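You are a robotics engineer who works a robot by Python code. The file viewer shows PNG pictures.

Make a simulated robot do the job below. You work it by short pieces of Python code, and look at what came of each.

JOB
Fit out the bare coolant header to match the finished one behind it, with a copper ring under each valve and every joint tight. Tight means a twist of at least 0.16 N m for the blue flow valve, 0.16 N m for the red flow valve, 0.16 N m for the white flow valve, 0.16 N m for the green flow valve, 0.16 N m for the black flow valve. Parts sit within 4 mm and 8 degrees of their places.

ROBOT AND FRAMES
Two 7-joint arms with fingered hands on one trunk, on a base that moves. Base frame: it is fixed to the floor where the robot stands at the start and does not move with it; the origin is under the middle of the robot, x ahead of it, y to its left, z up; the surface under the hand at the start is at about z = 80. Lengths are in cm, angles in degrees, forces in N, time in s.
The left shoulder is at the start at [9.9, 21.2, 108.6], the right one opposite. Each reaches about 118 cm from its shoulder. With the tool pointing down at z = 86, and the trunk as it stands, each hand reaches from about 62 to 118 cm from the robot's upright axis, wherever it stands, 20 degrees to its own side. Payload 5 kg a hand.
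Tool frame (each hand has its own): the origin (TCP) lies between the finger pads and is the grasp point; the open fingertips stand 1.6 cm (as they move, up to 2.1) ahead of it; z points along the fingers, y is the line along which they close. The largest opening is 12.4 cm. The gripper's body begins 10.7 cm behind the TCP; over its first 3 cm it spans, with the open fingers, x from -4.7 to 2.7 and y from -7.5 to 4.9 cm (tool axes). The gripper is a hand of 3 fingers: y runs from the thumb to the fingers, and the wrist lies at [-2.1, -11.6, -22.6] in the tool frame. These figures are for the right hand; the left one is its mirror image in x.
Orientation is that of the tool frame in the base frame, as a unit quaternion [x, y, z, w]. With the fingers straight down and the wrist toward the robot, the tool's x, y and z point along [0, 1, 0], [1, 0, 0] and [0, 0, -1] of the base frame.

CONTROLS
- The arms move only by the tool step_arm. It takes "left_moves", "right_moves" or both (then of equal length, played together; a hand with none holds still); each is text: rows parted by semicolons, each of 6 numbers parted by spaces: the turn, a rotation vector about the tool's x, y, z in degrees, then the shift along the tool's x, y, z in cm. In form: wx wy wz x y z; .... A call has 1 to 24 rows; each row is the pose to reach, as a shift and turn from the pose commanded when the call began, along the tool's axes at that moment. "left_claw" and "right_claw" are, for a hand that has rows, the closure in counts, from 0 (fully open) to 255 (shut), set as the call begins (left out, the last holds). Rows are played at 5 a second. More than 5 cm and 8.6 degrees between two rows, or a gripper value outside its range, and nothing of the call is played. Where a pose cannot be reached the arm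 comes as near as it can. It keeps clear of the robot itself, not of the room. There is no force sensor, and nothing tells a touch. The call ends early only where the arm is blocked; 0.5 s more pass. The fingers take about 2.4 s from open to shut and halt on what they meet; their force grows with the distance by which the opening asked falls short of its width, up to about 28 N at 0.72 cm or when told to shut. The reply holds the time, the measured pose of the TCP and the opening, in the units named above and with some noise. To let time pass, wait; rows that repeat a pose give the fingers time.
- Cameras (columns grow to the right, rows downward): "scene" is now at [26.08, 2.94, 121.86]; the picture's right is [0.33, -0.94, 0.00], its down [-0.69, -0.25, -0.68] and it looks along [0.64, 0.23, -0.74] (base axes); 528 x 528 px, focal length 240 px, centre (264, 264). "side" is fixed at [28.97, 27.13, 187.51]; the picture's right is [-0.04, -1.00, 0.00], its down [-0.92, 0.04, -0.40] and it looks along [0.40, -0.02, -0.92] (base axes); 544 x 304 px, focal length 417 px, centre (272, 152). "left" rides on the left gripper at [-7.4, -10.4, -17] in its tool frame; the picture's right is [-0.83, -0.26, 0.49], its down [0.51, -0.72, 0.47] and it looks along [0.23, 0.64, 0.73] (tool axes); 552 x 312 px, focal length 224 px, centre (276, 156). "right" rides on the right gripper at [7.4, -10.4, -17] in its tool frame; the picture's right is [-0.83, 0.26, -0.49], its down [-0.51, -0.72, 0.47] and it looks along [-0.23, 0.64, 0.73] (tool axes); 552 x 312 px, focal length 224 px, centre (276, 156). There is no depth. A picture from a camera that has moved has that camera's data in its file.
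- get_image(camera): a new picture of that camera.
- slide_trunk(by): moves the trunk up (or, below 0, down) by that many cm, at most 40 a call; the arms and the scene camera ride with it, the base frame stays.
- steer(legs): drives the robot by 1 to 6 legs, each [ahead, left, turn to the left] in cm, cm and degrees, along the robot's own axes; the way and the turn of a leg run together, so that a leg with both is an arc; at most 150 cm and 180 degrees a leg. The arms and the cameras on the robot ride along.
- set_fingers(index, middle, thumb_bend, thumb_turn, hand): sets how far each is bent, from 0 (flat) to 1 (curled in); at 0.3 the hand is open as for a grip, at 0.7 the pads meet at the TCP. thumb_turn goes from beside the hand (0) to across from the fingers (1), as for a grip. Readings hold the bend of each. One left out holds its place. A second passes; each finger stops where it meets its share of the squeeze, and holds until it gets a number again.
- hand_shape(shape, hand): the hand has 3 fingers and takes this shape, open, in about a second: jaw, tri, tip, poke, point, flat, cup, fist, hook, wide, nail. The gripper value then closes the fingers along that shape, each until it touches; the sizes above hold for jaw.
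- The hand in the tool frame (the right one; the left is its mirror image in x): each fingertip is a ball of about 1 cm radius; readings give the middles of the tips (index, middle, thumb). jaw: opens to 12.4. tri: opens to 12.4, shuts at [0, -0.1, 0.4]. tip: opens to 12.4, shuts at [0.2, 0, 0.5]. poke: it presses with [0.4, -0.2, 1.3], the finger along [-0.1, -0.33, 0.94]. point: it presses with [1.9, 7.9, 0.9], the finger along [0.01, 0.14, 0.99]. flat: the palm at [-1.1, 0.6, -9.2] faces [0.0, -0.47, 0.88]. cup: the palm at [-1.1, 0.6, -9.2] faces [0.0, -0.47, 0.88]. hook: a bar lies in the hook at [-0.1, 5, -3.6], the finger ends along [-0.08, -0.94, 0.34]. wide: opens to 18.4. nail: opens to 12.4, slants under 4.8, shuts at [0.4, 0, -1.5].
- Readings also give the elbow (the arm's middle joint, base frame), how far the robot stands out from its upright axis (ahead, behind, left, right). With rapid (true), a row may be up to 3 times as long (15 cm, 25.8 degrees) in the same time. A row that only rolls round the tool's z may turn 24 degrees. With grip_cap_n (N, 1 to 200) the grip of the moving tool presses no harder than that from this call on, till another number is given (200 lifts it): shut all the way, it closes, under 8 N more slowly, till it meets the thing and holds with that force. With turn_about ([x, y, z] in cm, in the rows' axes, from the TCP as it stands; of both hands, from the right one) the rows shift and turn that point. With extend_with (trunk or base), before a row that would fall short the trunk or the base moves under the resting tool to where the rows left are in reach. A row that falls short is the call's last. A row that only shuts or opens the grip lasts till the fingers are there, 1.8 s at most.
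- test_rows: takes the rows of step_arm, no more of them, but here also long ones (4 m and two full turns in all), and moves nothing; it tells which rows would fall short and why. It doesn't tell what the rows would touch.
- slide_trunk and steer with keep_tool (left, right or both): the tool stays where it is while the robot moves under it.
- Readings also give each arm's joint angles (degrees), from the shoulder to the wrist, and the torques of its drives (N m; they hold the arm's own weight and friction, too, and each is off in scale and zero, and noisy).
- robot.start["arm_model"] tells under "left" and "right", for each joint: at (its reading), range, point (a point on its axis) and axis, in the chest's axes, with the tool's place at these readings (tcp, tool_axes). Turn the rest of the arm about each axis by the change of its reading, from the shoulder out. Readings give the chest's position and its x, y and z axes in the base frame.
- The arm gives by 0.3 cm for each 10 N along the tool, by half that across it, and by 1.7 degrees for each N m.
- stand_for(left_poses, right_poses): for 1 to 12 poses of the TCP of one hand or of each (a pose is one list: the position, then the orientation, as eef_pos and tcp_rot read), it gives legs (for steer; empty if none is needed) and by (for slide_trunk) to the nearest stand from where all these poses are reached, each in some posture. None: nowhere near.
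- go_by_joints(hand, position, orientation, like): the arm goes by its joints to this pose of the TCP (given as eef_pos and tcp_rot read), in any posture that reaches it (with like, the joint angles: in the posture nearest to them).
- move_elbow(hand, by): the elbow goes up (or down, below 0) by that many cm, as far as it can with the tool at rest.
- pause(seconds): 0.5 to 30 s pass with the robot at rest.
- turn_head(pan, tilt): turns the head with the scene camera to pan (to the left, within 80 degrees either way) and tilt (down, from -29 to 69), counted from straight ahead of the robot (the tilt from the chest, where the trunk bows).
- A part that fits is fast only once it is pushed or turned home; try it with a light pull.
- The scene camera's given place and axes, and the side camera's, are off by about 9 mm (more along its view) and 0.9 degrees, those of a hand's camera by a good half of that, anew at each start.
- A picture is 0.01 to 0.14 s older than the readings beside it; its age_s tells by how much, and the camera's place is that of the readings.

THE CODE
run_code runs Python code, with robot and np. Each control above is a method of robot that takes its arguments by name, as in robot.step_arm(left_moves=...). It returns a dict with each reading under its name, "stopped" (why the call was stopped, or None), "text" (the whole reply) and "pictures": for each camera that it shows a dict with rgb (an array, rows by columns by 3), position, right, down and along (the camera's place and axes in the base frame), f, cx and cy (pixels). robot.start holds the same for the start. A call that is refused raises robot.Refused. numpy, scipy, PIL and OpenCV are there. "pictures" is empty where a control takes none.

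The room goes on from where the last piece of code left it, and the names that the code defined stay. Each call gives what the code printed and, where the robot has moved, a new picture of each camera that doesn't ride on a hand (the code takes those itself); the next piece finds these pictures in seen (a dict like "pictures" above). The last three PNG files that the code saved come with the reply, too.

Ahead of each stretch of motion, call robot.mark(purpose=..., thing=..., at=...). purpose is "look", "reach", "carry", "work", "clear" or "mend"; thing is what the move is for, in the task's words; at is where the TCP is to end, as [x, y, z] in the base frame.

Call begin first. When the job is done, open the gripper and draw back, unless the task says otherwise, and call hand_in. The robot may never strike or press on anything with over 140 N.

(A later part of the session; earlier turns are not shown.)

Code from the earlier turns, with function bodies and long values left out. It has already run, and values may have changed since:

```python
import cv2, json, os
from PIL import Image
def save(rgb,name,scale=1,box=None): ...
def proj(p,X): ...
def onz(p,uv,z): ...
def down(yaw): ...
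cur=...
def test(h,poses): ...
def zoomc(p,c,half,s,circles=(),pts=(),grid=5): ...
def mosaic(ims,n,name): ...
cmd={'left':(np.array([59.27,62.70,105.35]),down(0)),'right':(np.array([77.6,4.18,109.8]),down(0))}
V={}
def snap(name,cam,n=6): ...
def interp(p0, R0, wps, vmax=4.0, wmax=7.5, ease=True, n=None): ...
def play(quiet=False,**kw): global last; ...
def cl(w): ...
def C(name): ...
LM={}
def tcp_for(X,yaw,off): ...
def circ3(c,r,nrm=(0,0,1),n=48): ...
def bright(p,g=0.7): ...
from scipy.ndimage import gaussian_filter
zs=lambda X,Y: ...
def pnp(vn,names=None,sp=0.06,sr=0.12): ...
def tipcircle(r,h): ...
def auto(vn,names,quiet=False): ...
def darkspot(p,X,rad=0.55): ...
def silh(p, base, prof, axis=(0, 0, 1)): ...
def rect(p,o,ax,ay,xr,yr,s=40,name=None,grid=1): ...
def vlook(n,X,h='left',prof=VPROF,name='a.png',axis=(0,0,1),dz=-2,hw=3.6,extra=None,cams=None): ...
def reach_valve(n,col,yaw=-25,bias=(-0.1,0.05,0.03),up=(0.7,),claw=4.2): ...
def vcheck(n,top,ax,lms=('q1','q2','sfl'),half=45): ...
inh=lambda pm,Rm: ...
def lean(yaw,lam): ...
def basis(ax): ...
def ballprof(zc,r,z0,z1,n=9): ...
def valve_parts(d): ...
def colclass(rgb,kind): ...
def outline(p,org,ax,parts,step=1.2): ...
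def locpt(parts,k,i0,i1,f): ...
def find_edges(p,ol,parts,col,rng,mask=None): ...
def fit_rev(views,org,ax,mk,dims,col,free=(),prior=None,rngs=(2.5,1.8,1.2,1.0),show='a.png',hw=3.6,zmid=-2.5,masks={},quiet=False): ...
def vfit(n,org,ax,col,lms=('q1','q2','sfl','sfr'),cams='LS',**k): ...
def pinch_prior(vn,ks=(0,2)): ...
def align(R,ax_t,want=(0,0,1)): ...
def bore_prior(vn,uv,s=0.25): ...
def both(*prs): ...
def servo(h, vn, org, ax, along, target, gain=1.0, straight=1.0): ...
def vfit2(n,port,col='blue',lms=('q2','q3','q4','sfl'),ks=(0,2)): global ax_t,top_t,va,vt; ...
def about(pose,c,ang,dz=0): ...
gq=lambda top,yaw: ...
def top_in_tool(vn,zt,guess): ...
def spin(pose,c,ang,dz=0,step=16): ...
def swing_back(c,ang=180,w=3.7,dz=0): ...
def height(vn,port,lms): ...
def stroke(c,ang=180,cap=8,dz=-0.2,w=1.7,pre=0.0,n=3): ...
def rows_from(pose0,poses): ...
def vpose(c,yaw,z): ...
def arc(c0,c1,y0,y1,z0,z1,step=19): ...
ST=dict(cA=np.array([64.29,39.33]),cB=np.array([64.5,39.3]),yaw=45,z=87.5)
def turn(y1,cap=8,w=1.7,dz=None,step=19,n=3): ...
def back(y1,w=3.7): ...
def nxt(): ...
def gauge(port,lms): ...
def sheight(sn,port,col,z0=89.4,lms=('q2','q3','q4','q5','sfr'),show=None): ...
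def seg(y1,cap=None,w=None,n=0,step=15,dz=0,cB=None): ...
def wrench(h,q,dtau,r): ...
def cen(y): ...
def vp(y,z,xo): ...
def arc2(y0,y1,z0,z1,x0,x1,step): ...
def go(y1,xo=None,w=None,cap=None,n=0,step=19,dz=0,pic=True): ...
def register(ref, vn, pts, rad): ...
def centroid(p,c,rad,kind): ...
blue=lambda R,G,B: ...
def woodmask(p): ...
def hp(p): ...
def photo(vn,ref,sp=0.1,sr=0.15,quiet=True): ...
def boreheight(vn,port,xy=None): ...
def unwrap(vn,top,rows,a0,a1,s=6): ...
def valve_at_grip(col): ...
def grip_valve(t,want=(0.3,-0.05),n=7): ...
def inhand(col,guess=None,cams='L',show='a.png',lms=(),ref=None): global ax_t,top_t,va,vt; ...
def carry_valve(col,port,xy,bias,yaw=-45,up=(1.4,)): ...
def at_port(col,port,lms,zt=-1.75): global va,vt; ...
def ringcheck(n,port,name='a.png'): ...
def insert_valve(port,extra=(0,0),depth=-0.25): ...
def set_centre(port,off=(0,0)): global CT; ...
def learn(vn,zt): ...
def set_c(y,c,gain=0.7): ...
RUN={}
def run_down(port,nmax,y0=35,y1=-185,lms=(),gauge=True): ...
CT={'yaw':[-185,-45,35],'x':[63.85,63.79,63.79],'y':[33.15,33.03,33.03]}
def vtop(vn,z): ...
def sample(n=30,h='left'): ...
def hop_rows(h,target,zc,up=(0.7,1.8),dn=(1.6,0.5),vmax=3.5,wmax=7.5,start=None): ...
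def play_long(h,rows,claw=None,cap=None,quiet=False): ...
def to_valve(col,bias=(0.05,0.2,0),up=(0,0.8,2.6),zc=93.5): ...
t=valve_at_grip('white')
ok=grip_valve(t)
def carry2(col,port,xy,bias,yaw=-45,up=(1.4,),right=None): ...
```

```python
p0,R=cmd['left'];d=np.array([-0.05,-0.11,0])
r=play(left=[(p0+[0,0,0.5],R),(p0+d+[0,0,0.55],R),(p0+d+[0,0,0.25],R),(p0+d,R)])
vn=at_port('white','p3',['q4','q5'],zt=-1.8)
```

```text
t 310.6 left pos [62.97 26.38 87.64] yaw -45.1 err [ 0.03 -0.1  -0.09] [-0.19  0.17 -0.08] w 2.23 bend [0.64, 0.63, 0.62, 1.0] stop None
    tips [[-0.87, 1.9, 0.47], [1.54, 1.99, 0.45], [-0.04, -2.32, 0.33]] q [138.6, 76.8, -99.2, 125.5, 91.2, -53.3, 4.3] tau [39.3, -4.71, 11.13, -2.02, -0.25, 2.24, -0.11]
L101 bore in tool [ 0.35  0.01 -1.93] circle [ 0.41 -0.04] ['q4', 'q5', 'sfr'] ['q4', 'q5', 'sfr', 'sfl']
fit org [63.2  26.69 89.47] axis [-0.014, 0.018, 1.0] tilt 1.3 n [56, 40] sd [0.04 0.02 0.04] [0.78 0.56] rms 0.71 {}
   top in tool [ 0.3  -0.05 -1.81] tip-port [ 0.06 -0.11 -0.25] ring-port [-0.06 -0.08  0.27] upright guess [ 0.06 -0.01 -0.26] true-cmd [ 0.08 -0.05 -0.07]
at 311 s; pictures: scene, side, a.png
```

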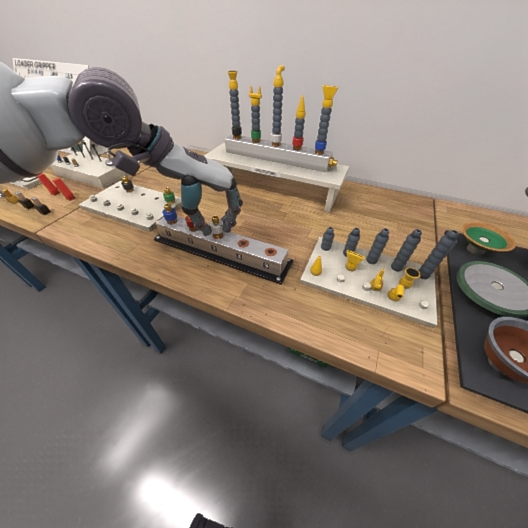

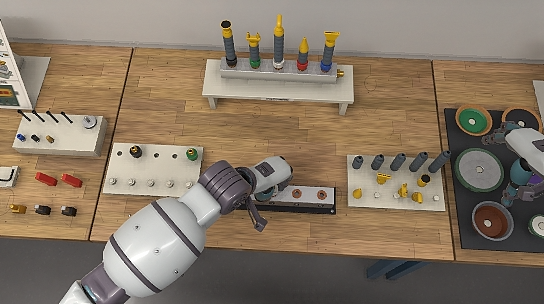

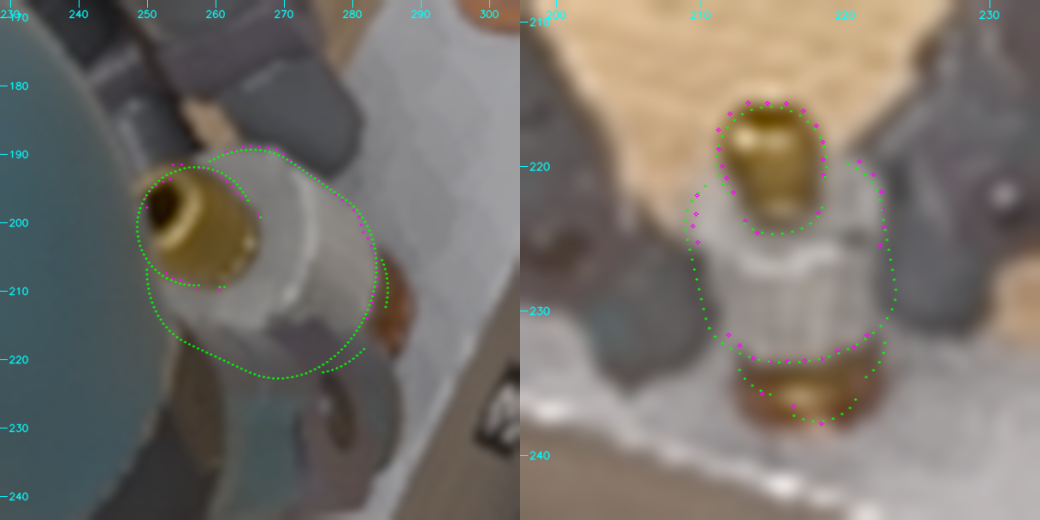

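```python
def start_ct(port,offs=((0.07,-0.05),(0.0,0.0),(-0.05,-0.2))):
    global CT
    CT={'yaw':[-185,-45,35],'x':[LM[port][0]+o[0] for o in offs],'y':[LM[port][1]+o[1] for o in offs]}
def stroke_ok(y1,y0,z):
    cur['left']=cmd['left'];rows=arc2(-45,y1,z,z,0.33,0.33,40)+arc2(y1,y0,z,z,0.08,0.08,40)+arc2(y0,y1,z,z,0.08,0.08,40);return test('left',rows)[:300]
c_=cmd['left'][0]+cmd['left'][1]@[0.33,-0.05,0];print(c_-LM['p3'])
start_ct('p3',((0.05,-0.03),(c_-LM['p3'])[:2],(-0.05,-0.18)));ST.update(yaw=-45,xo=0.33,z=cmd['left'][0][2])
tx=stroke_ok(-185,35,ST['z']);print(tx)
if tx.startswith('every'):
    robot.mark(purpose='work',thing='white flow valve',at=list(np.r_[LM['p3'][:2],87.1]))
    vn=go(-180,step=13,dz=-0.18);save(V[vn]['rgb'],'a.png',2)
```

```text
[-0.07  0.05  3.21]
every row is in reach
left fingertips at the last pose, as now bent (base frame): [[61.4, 27.8, 87.2], [61.1, 25.5, 87.2], [65.5, 26.6, 87.4]]
L102 t 313.5 yaw -180 err [-0.01  0.07  0.13] top [ 0.34 -0.12] tips [[-0.89, 1.78, 0.51], [1.54, 1.99, 0.45], [-0.04, -2.32, 0.33]] tau [2.02, -0.33, -0.25]
at 313 s; pictures: scene, side, a.png
```

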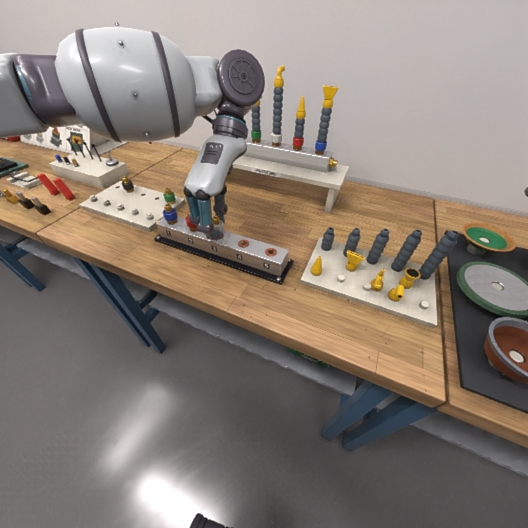

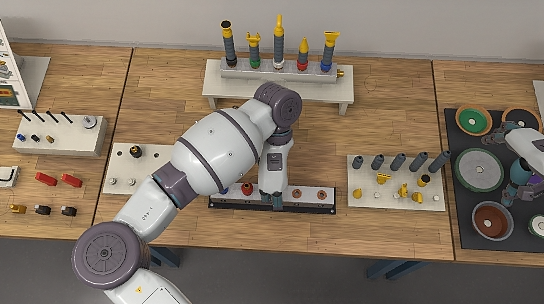

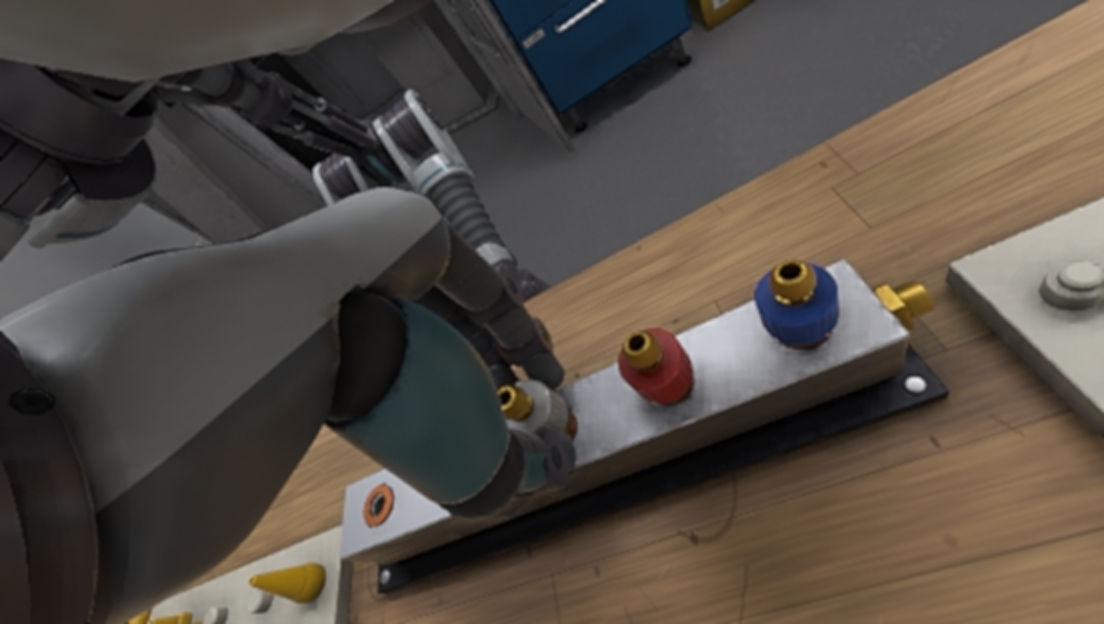

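```python
vn=go(-180,w=3.7,cap=20,n=2);ST['closed']=False
auto(vn,['q5','sfr'],True);pnp(vn,sp=0.08);print(boreheight(vn,'p3'))
p=C(vn);Image.fromarray(zoomc(bright(p),proj(p,np.r_[LM['p3'][:2],87]),36,10,[],np.vstack([proj(p,circ3(np.r_[LM['p3'][:2],z],r_,n=36)) for z,r_ in[(89.5-1.46,1.44),(89.5-3.27,1.44),(89.6,0.3)]]))).save('a.png')
```

```text
L103 t 315.5 yaw -180 err [-0.03  0.   -0.02] top [ 0.33 -0.2 ] tips [[-0.88, 2.76, 0.53], [1.61, 2.82, 0.45], [0.0, -2.96, 0.31]] tau [1.26, -1.13, 0.02]
(np.float64(89.56), np.float64(0.04))
at 316 s; pictures: scene, side, a.png
```

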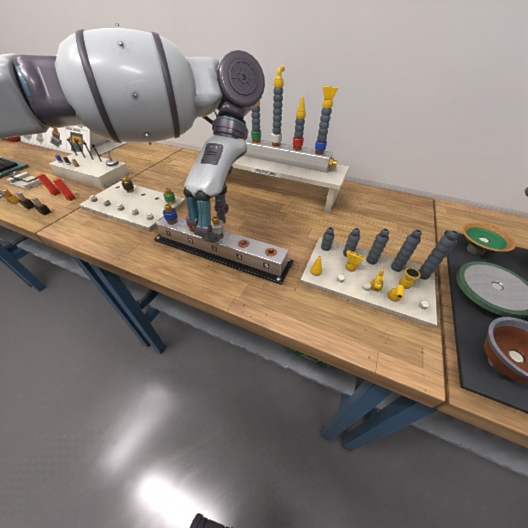

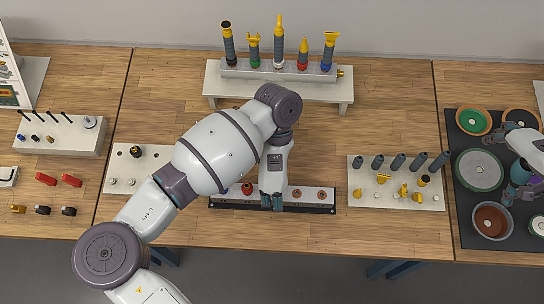

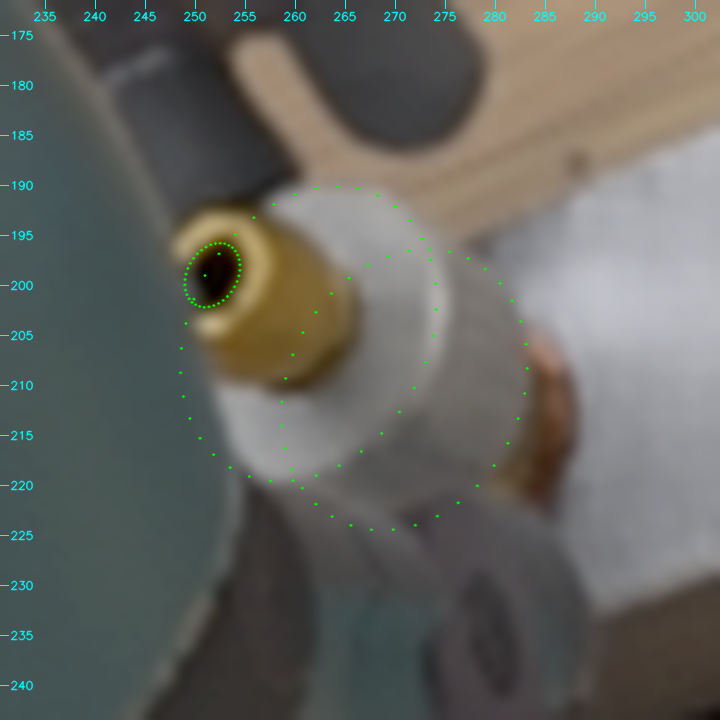

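```python
RUN['p3']=dict(turned=135,ref=None,h=[])
print(run_down('p3',3,lms=['q4','q5','sfr']))
```

```text
L104 t 318.4 yaw 35 err [ 0.03  0.02 -0.06] top [0.04 0.01] tips [[-0.88, 2.76, 0.53], [1.61, 2.82, 0.45], [0.0, -2.96, 0.31]] tau [-1.63, -0.15, 0.03]
   turned 135 height (np.float64(89.646), np.float64(0.46)) centre [ 0.02 -0.18]
L105 t 322.8 yaw -185 err [ 0.25  0.23 -0.04] top [0.26 0.03] tips [[-0.86, 1.87, 0.45], [1.52, 1.87, 0.38], [0.03, -2.3, 0.33]] tau [2.3, -0.55, -0.11]
L106 t 327.1 yaw 35 err [ 0.04 -0.02 -0.18] top [0.16 0.02] tips [[-0.76, 2.7, 0.5], [1.68, 2.74, 0.46], [0.0, -2.93, 0.24]] tau [-1.5, -0.22, -0.01]
   turned 355 height (np.float64(89.576), np.float64(0.5)) centre [-0.03 -0.21]
L107 t 331.4 yaw -185 err [ 0.15  0.31 -0.11] top [0.27 0.02] tips [[-0.92, 1.94, 0.39], [1.58, 1.86, 0.4], [0.03, -2.26, 0.39]] tau [2.69, -0.89, -0.21]
L108 t 335.6 yaw 35 err [ 0.2   0.07 -0.02] top [ 0.22 -0.02] tips [[-0.81, 2.71, 0.53], [1.66, 2.77, 0.5], [0.03, -3.01, 0.33]] tau [-1.58, -0.15, 0.04]
   turned 575 height (np.float64(89.498), np.float64(0.44)) centre [-0.11 -0.16]
L109 t 340.1 yaw -185 err [ 0.17  0.34 -0.11] top [ 0.16 -0.05] tips [[-0.83, 1.9, 0.53], [1.62, 1.93, 0.42], [-0.09, -2.31, 0.46]] tau [1.68, -0.58, -0.06]
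running
at 340 s; pictures: scene, side
```

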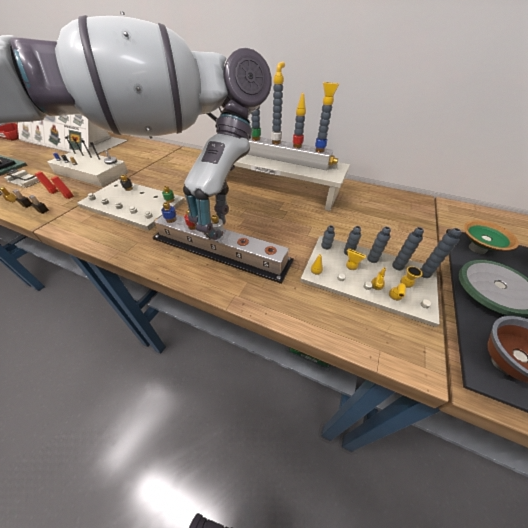

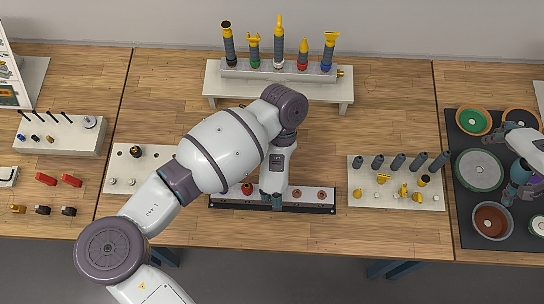

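```python
print(run_down('p3',3))
def ribs(vns,port,zs,name='a.png',a0=None,w=110):
    ims=[]
    for vn,z in zip(vns,zs):
        p=C(vn);u=darkspot(p,np.r_[LM[port][:2],z],0.6);t=onz(p,u,z);a=np.degrees(np.arctan2(*(p['position']-t)[1::-1]))
        if a0 is None: a0=round(a/5)*5-(20 if p['cam']=='left' else w-20)
        t[2]-=0.12;im=unwrap(vn,t,[(-1.5,1.44,-3.27,1.44,50),(-3.27,1.2,-4.6,1.2,50)],a0,a0+w,6)
        g=im.sum(2);g=g-gaussian_filter(g,(0,40));g=np.clip(128+g*4,0,255).astype(np.uint8)
        o=np.hstack([np.clip(im*1.5,0,255).astype(np.uint8),np.dstack([g]*3)]);o=np.ascontiguousarray(o);cv2.putText(o,vn,(3,15),0,0.5,(0,255,255),1);ims.append(o)
    print('from azimuth',a0);mosaic(ims,1,name)
ribs(['L105','L107','L109','L111','L113','L115'],'p3',[89.5,89.42,89.35,89.27,89.2,89.12])
```

```text
L110 t 344.6 yaw 35 err [-0.02 -0.04 -0.07] top [0.02 0.1 ] tips [[-0.89, 2.91, 0.48], [1.64, 2.77, 0.49], [0.02, -3.12, 0.39]] tau [-1.41, -0.08, 0.23]
   turned 795 height (np.float64(89.436), np.float64(0.52)) centre [ 0.07 -0.17]
L111 t 348.4 yaw -185 err [ 0.05  0.26 -0.1 ] top [0.18 0.01] tips [[-0.9, 1.96, 0.52], [1.59, 1.92, 0.45], [-0.07, -2.25, 0.39]] tau [2.49, -0.75, -0.2]
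L112 t 352.8 yaw 35 err [-0.02  0.15 -0.1 ] top [ 0.11 -0.01] tips [[-0.91, 2.76, 0.48], [1.46, 2.78, 0.51], [-0.02, -3.01, 0.46]] tau [-1.35, -0.2, -0.02]
   turned 1015 height (np.float64(89.346), np.float64(0.34)) centre [ 0.01 -0.22]
L113 t 357.2 yaw -185 err [ 0.19  0.14 -0.2 ] top [0.18 0.12] tips [[-0.9, 2.11, 0.51], [1.63, 1.99, 0.37], [-0.08, -2.13, 0.32]] tau [2.04, -0.18, -0.13]
L114 t 361.5 yaw 35 err [ 0.14  0.04 -0.16] top [0.2  0.01] tips [[-0.67, 2.81, 0.46], [1.59, 2.76, 0.38], [-0.03, -2.99, 0.34]] tau [-1.62, -0.27, 0.05]
   turned 1235 height (np.float64(89.28), np.float64(0.39)) centre [-0.04 -0.17]
L115 t 366.1 yaw -185 err [-0.02  0.17 -0.06] top [0.18 0.01] tips [[-0.87, 1.99, 0.43], [1.41, 1.84, 0.31], [0.03, -2.33, 0.31]] tau [2.28, -0.51, -0.13]
running
from azimuth 10
at 366 s; pictures: scene, side, a.png
```

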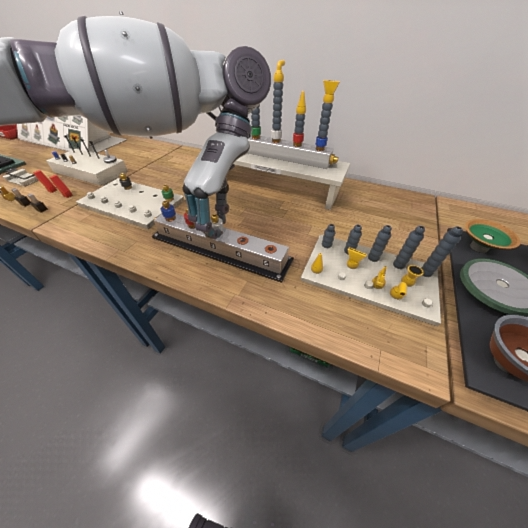

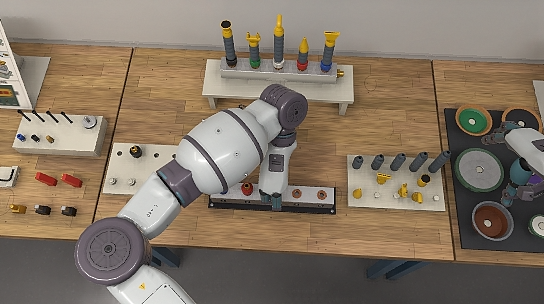

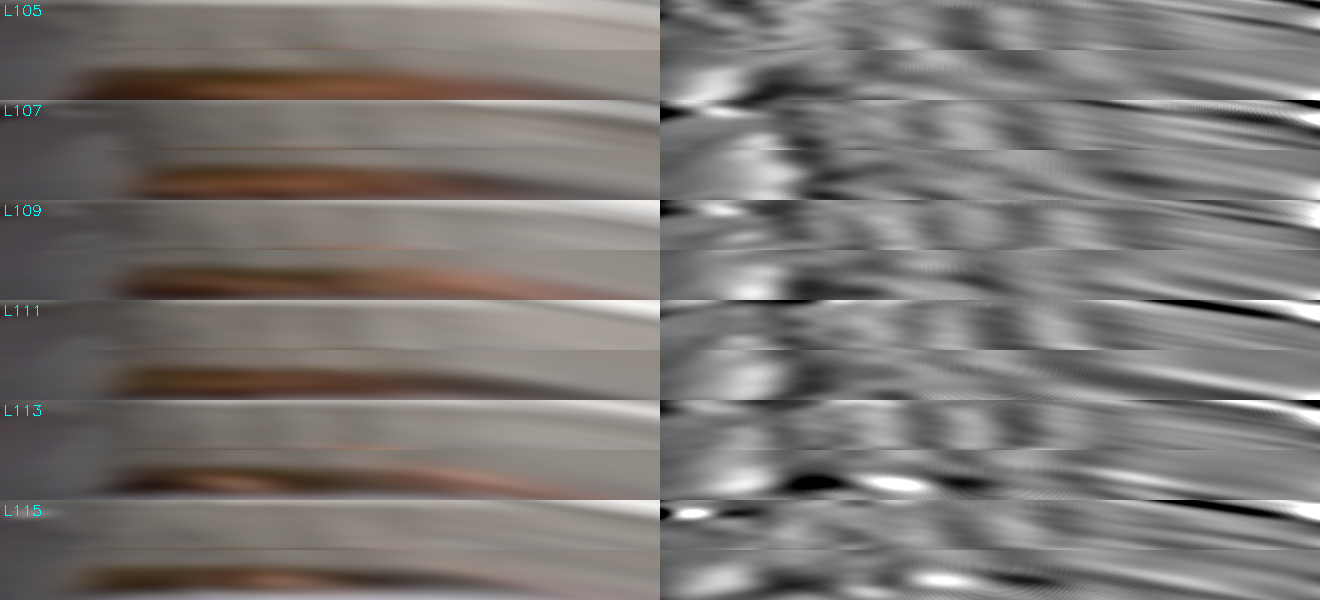

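```python
r=to_valve('green',bias=(0.08,0.2,-0.03))
t=valve_at_grip('green')
```

```text
15 19
refused row 4 steps farther than a row can; nothing moved
8.4 27
t 373.4 left pos [75.2  47.78 83.77] yaw -25.2 err [ 0.03 -0.06 -0.1 ] [-0.22  0.13 -0.16] w 4.04 bend [0.57, 0.57, 0.57, 1.0] stop None
    tips [[-0.9, 2.99, 0.48], [1.58, 3.04, 0.44], [0.02, -3.22, 0.22]] q [146.2, 78.1, -112.1, 100.1, 96.5, -49.0, -5.2] tau [40.7, -11.62, 11.59, -1.08, 0.57, 2.04, 0.02]
L116 top in tool [ 0.32 -0.13 -2.12]
at 373 s; pictures: scene, side, a.png
```

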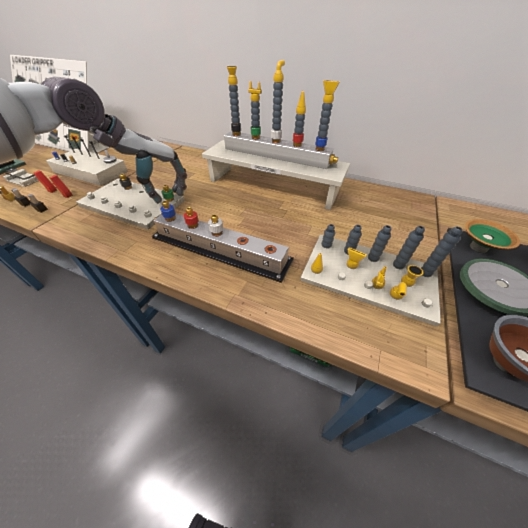

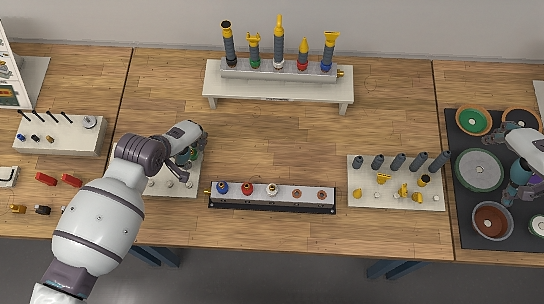

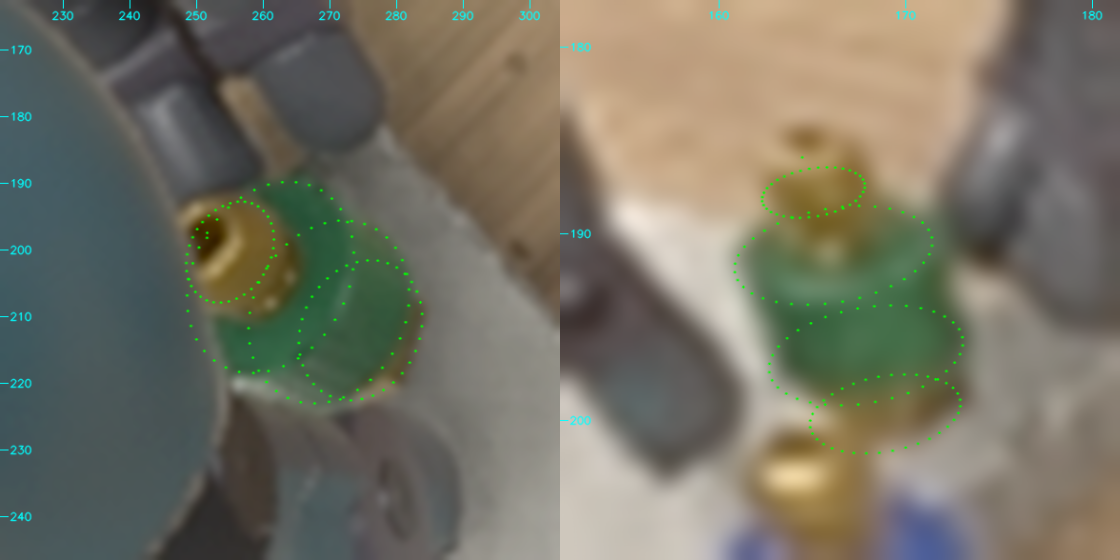

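```python
ok=grip_valve(np.array([0.33,-0.08]));print(ok)
if ok:
    robot.mark(purpose='carry',thing='green flow valve',at=list(np.r_[LM['p4'][:2],87.8]))
    g_=tcp_for(LM['p4'],-45,[0.35,0.02,0]);tg=np.r_[g_[0][:2],88.85]-np.array([-0.03,-0.08,0])
    rows=hop_rows('left',(tg,g_[1]),94.0,up=(0.4,1.2,2.4,4.0),dn=(3.4,1.7,0.45),vmax=3.6)
    cur['left']=cmd['left'];tx=test('left',rows);print(len(rows),tx[:60]);assert tx.startswith('every')
    r=play(left=rows);print(tipcircle(r,'left'))
    vn=at_port('green','p4',['q5'],zt=-1.82)
```

```text
grip [[-0.73, 1.92, 0.52], [1.6, 1.96, 0.5], [-0.01, -2.36, 0.4]] (array([ 0.47, -0.08]), np.float64(2.3311317039626456))
True
18 every row is in reach
left fingertips at the last pose, as n
t 379.7 left pos [62.17 20.43 88.89] yaw -44.7 err [-0.25  0.27  0.04] [0.02 0.26 0.28] w 2.09 bend [0.65, 0.63, 0.63, 1.0] stop None
    tips [[-0.82, 1.8, 0.48], [1.59, 2.1, 0.42], [0.13, -2.15, 0.4]] q [142.2, 71.0, -100.4, 128.7, 87.3, -54.2, 15.4] tau [38.77, -6.86, 9.82, -3.01, -0.02, 2.27, -0.03]
(array([0.62, 0.06]), np.float64(2.2611045028548036))
L117 bore in tool [ 0.46  0.02 -1.95] circle [0.62 0.06] ['q5', 'sfr'] ['q5', 'sfr', 'sfl']
fit org [62.6  20.7  90.84] axis [0.022, 0.01, 1.0] tilt 1.4 n [53, 48] sd [0.04 0.02 0.04] [0.78 0.51] rms 0.61 {}
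   top in tool [ 0.54  0.05 -1.89] tip-port [-0.16  0.34  1.13] ring-port [-0.01  0.06  0.24] upright guess [-0.08  0.4   1.06] true-cmd [-0.24  0.2   0.1 ]
at 380 s; pictures: scene, side, a.png
```

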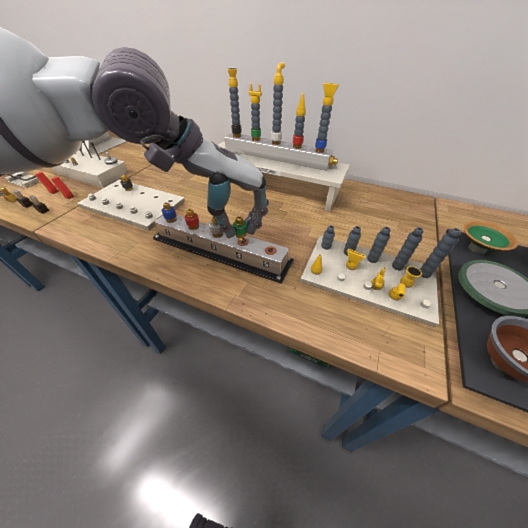

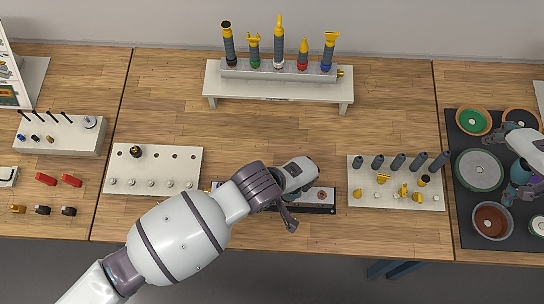

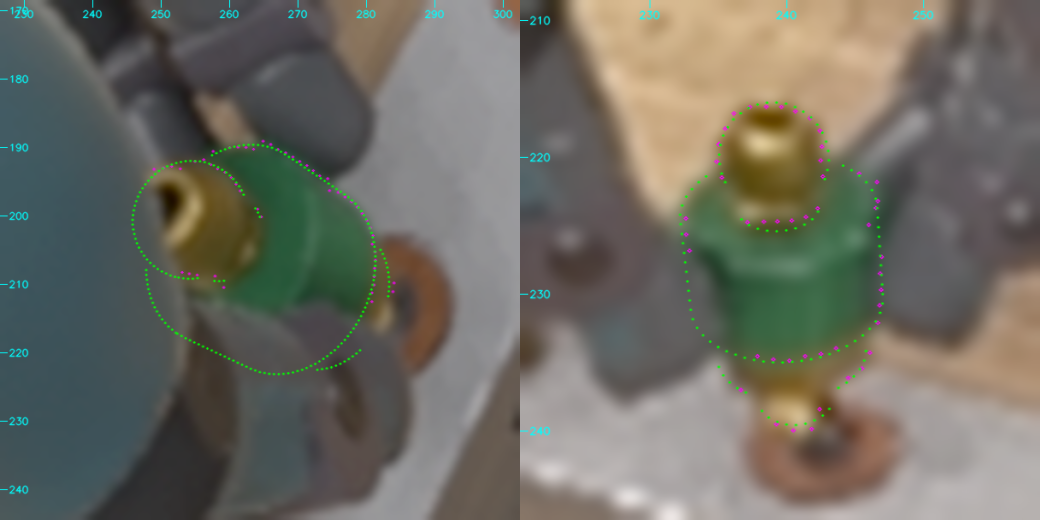

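```python
p0,R=cmd['left'];d=np.array([0.1,-0.28,0])
r=play(left=[(p0+d+[0,0,-0.3],R),(p0+d+[0,0,-0.6],R)])
vn=at_port('green','p4',['q5'],zt=-1.87)
```

```text
t 380.4 left pos [62.31 19.96 88.43] yaw -44.7 err [-0.21  0.08  0.18] [0.02 0.26 0.28] w 2.09 bend [0.65, 0.63, 0.63, 1.0] stop None
    tips [[-0.82, 1.8, 0.48], [1.59, 2.1, 0.42], [0.13, -2.15, 0.4]] q [141.5, 70.6, -100.6, 128.7, 86.3, -53.6, 16.0] tau [40.26, -5.63, 10.16, -0.84, 0.16, 1.98, 0.01]
L118 bore in tool [ 0.42 -0.02 -2.  ] circle [0.62 0.06] ['q5', 'sfr'] ['q5', 'sfr', 'sfl']
fit org [62.77 20.38 90.15] axis [0.029, 0.009, 1.0] tilt 1.7 n [51, 48] sd [0.04 0.02 0.04] [0.78 0.5 ] rms 0.56 {}
   top in tool [ 0.55  0.08 -1.86] tip-port [-0.04  0.02  0.44] ring-port [-0.01  0.06  0.24] upright guess [0.02 0.09 0.45] true-cmd [-0.21  0.17  0.05]
at 380 s; pictures: scene, side, a.png
```

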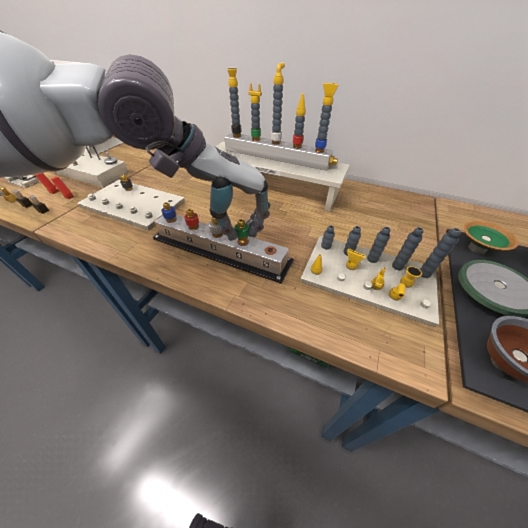

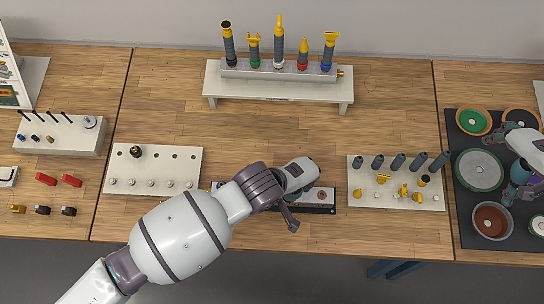

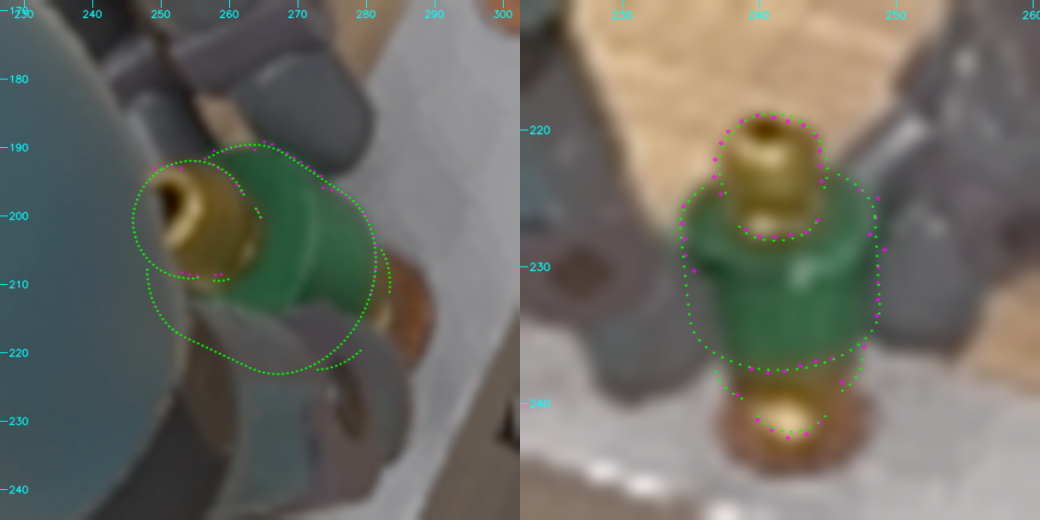

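```python
p0,R=cmd['left'];r=play(left=[(p0+[0,-0.01,z],R) for z in(-0.25,-0.5,-0.72)])
vn=at_port('green','p4',['q5'],zt=-1.87)
```

```text
t 381.3 left pos [62.28 19.91 87.68] yaw -45.0 err [-0.24  0.04  0.15] [ 0.19 -0.17  0.03] w 2.09 bend [0.65, 0.63, 0.63, 1.0] stop None
    tips [[-0.82, 1.8, 0.48], [1.57, 2.04, 0.51], [-0.03, -2.36, 0.3]] q [140.8, 70.5, -100.8, 128.9, 85.0, -53.0, 16.4] tau [39.87, -6.56, 9.57, -2.85, -0.89, 2.07, 0.02]
L119 bore in tool [ 0.37 -0.07 -2.  ] circle [ 0.58 -0.09] ['q5', 'sfr'] ['q5', 'sfr', 'sfl']
fit org [62.68 20.29 89.56] axis [0.021, 0.001, 1.0] tilt 1.2 n [48, 45] sd [0.04 0.02 0.04] [0.81 0.48] rms 0.57 {}
   top in tool [ 0.47  0.   -1.9 ] tip-port [-0.07 -0.03 -0.15] ring-port [-0.01  0.06  0.24] upright guess [-0.01  0.03 -0.18] true-cmd [-0.16  0.08  0.13]
at 381 s; pictures: scene, side, a.png
```

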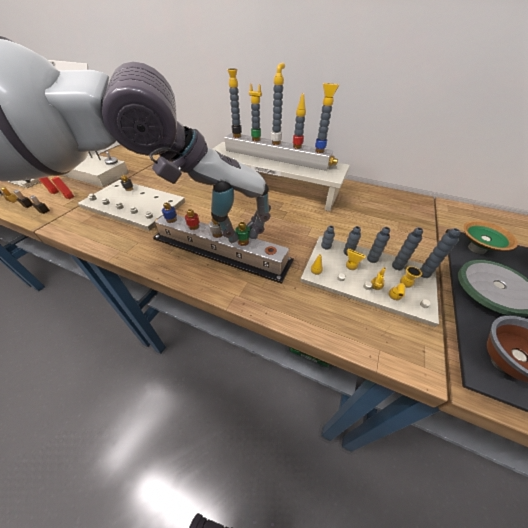

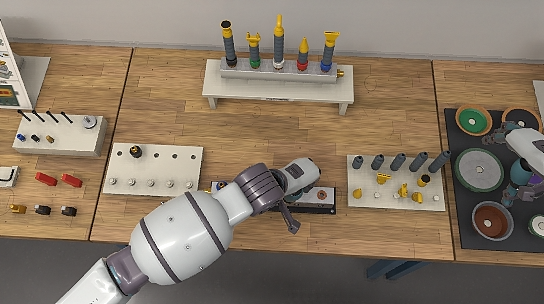

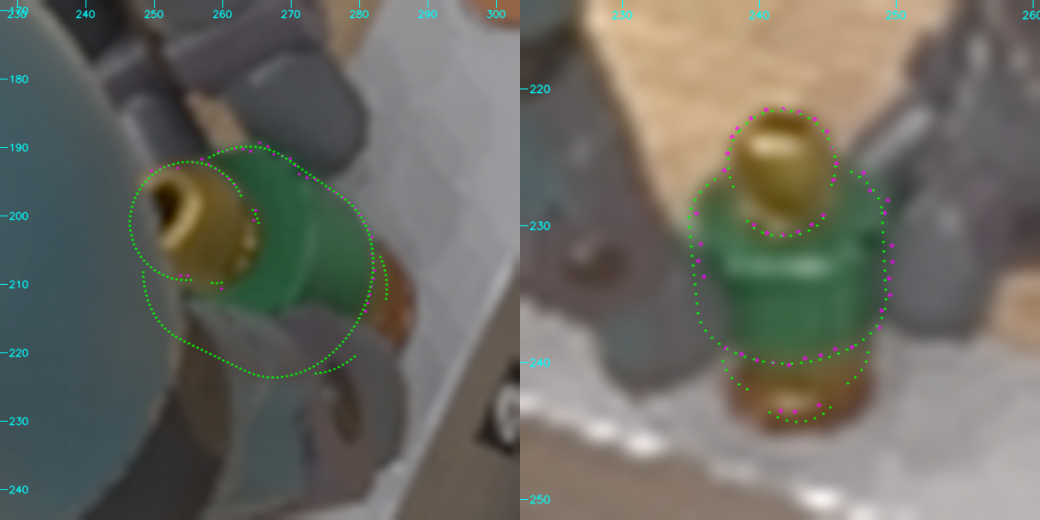

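```python
xo=0.45;c_=cmd['left'][0]+cmd['left'][1]@[xo,-0.05,0];print(c_-LM['p4'])
start_ct('p4',((0.0,-0.08),(c_-LM['p4'])[:2],(0.0,-0.18)));ST.update(yaw=-45,xo=xo,z=cmd['left'][0][2])
tx=stroke_ok(-185,35,ST['z']);print(tx)
if tx.startswith('every'):
    robot.mark(purpose='work',thing='green flow valve',at=list(np.r_[LM['p4'][:2],87.1]))
    vn=go(-180,xo=0.38,step=13,dz=-0.16)
    vn=go(-180,w=3.7,cap=20,n=2);ST['closed']=False
    auto(vn,['q5','sfr'],True);pnp(vn,sp=0.08);print(boreheight(vn,'p4'))
    p=C(vn);Image.fromarray(zoomc(bright(p),proj(p,np.r_[LM['p4'][:2],87]),36,10,[],np.vstack([proj(p,circ3(np.r_[LM['p4'][:2],z],r_,n=36)) for z,r_ in[(89.5-1.46,1.44),(89.5-3.27,1.44),(89.6,0.3)]]))).save('a.png')
```

```text
[ 0.15 -0.09  3.01]
every row is in reach
left fingertips at the last pose, as now bent (base frame): [[60.9, 21.3, 87.0], [60.5, 18.9, 87.0], [64.9, 20.1, 87.1]]
L120 t 384.2 yaw -180 err [0.12 0.08 0.09] top [0.44 0.04] tips [[-0.82, 1.8, 0.48], [1.57, 2.04, 0.51], [0.0, -2.35, 0.4]] tau [1.88, -0.04, -0.14]
L121 t 385.7 yaw -180 err [ 0.13  0.08 -0.09] top [ 0.39 -0.01] tips [[-0.91, 2.75, 0.53], [1.54, 2.76, 0.51], [-0.01, -2.9, 0.28]] tau [1.53, -1.05, 0.07]
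(np.float64(89.48), np.float64(0.4))
at 386 s; pictures: scene, side, a.png
```

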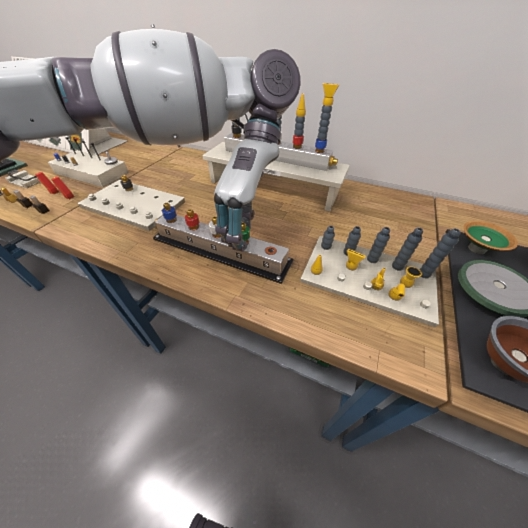

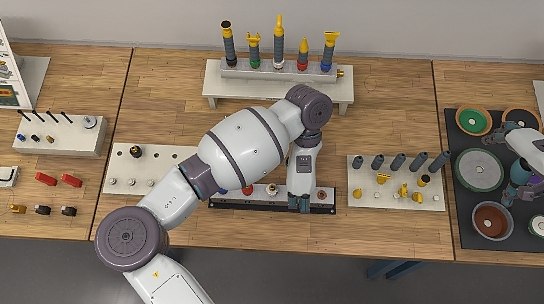

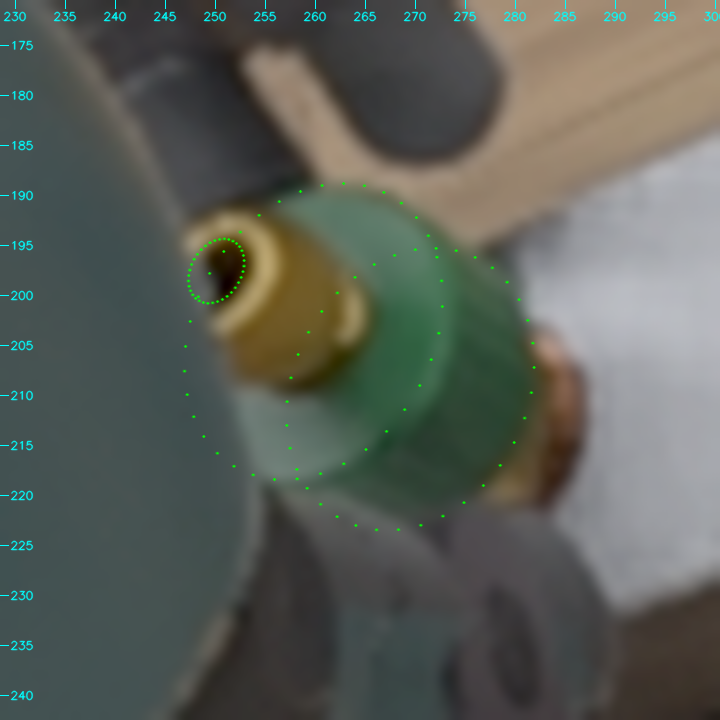

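```python
RUN['p4']=dict(turned=135,ref=None,h=[])
print(run_down('p4',3,lms=['q5','sfr']))
```

```text
L122 t 388.8 yaw 35 err [-0.09  0.04  0.  ] top [0.11 0.2 ] tips [[-0.91, 2.75, 0.53], [1.54, 2.76, 0.51], [-0.01, -2.9, 0.28]] tau [-1.55, -0.57, -0.11]
   turned 135 height (np.float64(89.636), np.float64(0.48)) centre [ 0.1  -0.25]
L123 t 393.2 yaw -185 err [0.07 0.22 0.06] top [0.34 0.07] tips [[-0.92, 1.75, 0.4], [1.51, 1.88, 0.43], [-0.04, -2.31, 0.37]] tau [3.12, 0.87, -0.43]
L124 t 397.6 yaw 35 err [-0.06 -0.04 -0.01] top [0.36 0.1 ] tips [[-0.76, 2.74, 0.48], [1.59, 2.78, 0.45], [0.06, -3.06, 0.27]] tau [-1.16, -0.45, 0.02]
   turned 355 height (np.float64(89.546), np.float64(0.27)) centre [-0.04 -0.16]
L125 t 402.1 yaw -185 err [0.13 0.26 0.  ] top [0.24 0.13] tips [[-0.98, 2.03, 0.48], [1.46, 1.88, 0.53], [-0.04, -2.33, 0.3]] tau [3.09, 0.72, -0.33]
L126 t 406.9 yaw 35 err [ 0.13  0.12 -0.15] top [0.21 0.18] tips [[-0.77, 2.8, 0.5], [1.49, 2.87, 0.5], [0.04, -2.9, 0.4]] tau [-1.36, -0.62, -0.05]
   turned 575 height (np.float64(89.484), np.float64(0.61)) centre [ 0.01 -0.24]
L127 t 411.4 yaw -185 err [ 0.26  0.28 -0.  ] top [0.29 0.13] tips [[-0.83, 1.89, 0.4], [1.65, 1.84, 0.42], [-0.13, -2.21, 0.39]] tau [2.99, 0.46, -0.43]
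running
at 411 s; pictures: scene, side
```

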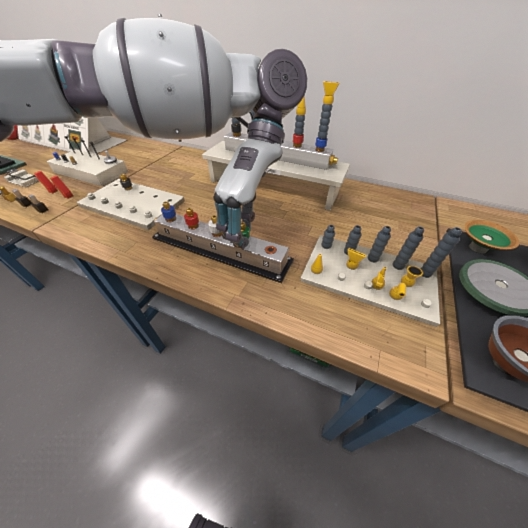

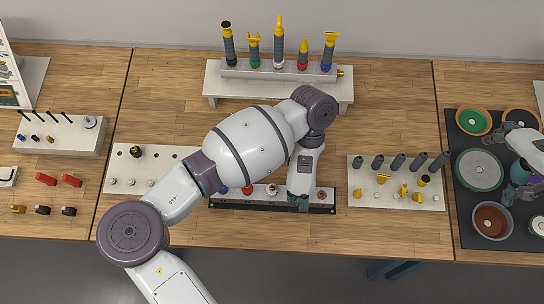

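```python
print(run_down('p4',3))
ribs(['L123','L125','L127','L129','L131','L133'],'p4',[89.5,89.42,89.35,89.27,89.2,89.12])
```

```text
L128 t 415.6 yaw 35 err [-0.12 -0.04 -0.02] top [0.23 0.23] tips [[-0.91, 2.78, 0.52], [1.6, 2.83, 0.53], [0.02, -3.06, 0.34]] tau [-1.33, -0.51, 0.03]
   turned 795 height (np.float64(89.386), np.float64(0.6)) centre [ 0.06 -0.22]
L129 t 420.1 yaw -185 err [0.26 0.17 0.09] top [0.19 0.08] tips [[-0.9, 1.96, 0.46], [1.58, 1.96, 0.43], [-0.23, -2.37, 0.4]] tau [2.61, 0.36, -0.41]
L130 t 424.5 yaw 35 err [-0.05 -0.05 -0.07] top [0.3  0.28] tips [[-0.79, 2.74, 0.47], [1.63, 2.8, 0.39], [-0.03, -2.98, 0.43]] tau [-1.17, -0.54, 0.03]
   turned 1015 height (np.float64(89.354), np.float64(0.5)) centre [ 0.09 -0.13]
L131 t 429.0 yaw -185 err [0.11 0.32 0.05] top [0.27 0.06] tips [[-0.87, 1.87, 0.44], [1.46, 1.93, 0.37], [-0.18, -2.31, 0.31]] tau [3.1, 0.81, -0.39]
L132 t 433.4 yaw 35 err [0.06 0.1  0.05] top [ 0.14 -0.06] tips [[-0.83, 2.79, 0.41], [1.52, 2.76, 0.52], [-0.09, -2.96, 0.37]] tau [-1.38, -0.35, 0.14]
   turned 1235 height (np.float64(89.234), np.float64(0.35)) centre [-0.01 -0.26]
L133 t 437.9 yaw -185 err [ 0.11  0.27 -0.15] top [0.23 0.05] tips [[-0.86, 2.06, 0.37], [1.61, 1.76, 0.42], [-0.04, -2.25, 0.34]] tau [3.33, 0.18, -0.23]
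running
from azimuth 15
at 438 s; pictures: scene, side, a.png
```

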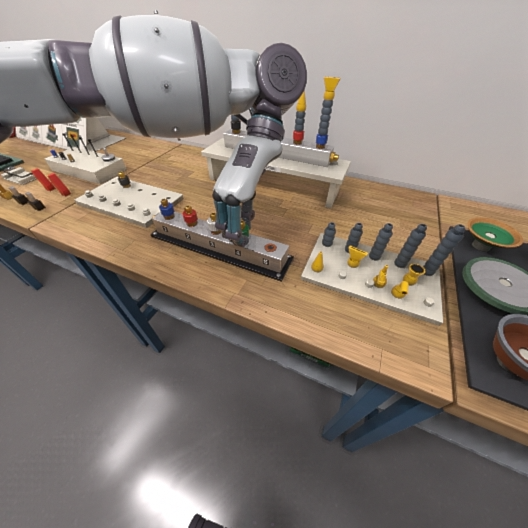

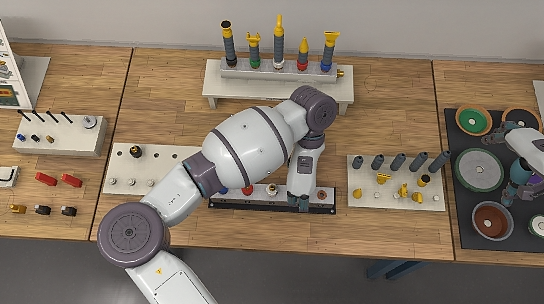

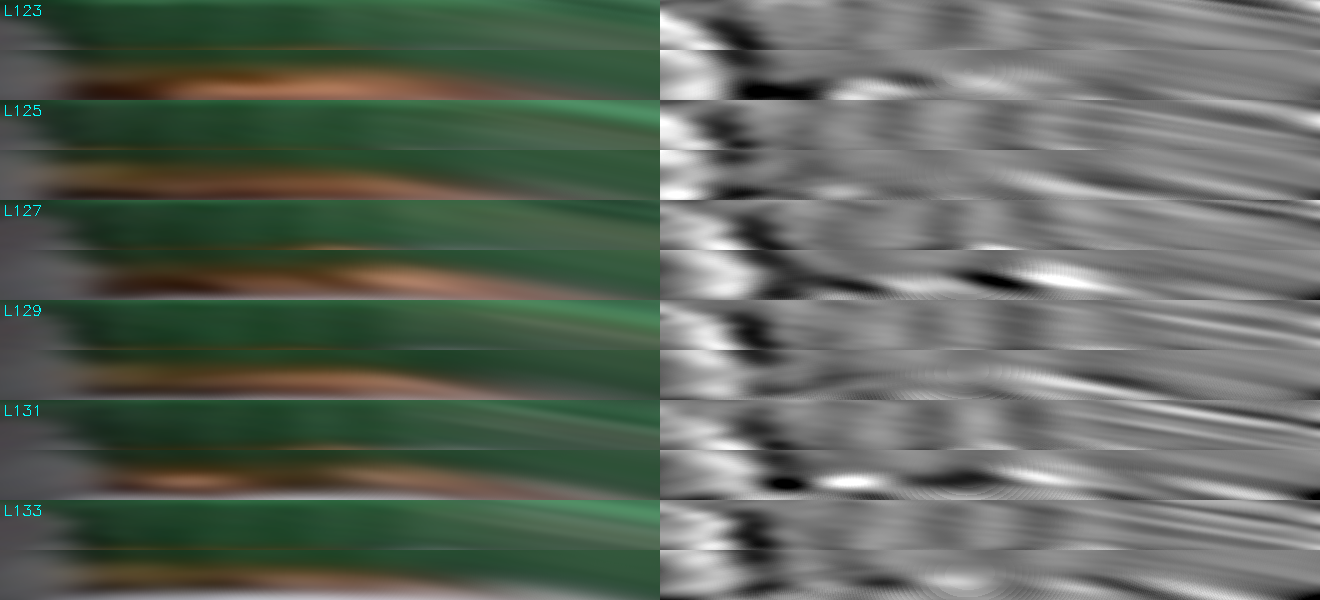

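```python
g=tcp_for(LM['vblack']-[0,0,2.36],-25,[0.33,-0.05,0.45]);robot.mark(purpose='reach',thing='black flow valve',at=list(g[0]))
rows=hop_rows('left',(g[0]-np.array([0.08,0.2,-0.05]),g[1]),93.5,up=(0,0.8,2.6),dn=(4.0,2.2,0.9,0.25),vmax=3.5,wmax=8.4)
cur['left']=cmd['left'];tx=test('left',rows[::2]+rows[-1:]);print(len(rows),tx[:80]);assert tx.startswith('every')
r=play_long('left',rows,claw=cl(4.1),cap=20)
t=valve_at_grip('black')
```

```text
27 every row is in reach
left fingertips at the last pose, as now bent (base frame)
t 445.2 left pos [76.57 63.55 83.93] yaw -25.1 err [0.02 0.1  0.05] [-0.06  0.1  -0.07] w 4.18 bend [0.57, 0.57, 0.57, 1.0] stop None
    tips [[-0.72, 2.98, 0.43], [1.56, 3.01, 0.37], [-0.01, -3.2, 0.31]] q [140.0, 78.9, -105.5, 80.2, 110.7, -54.4, -30.2] tau [41.8, -8.84, 12.3, -1.04, 1.1, 1.79, -0.09]
L134 top in tool [ 0.4  -0.07 -1.73]
at 445 s; pictures: scene, side, a.png
```

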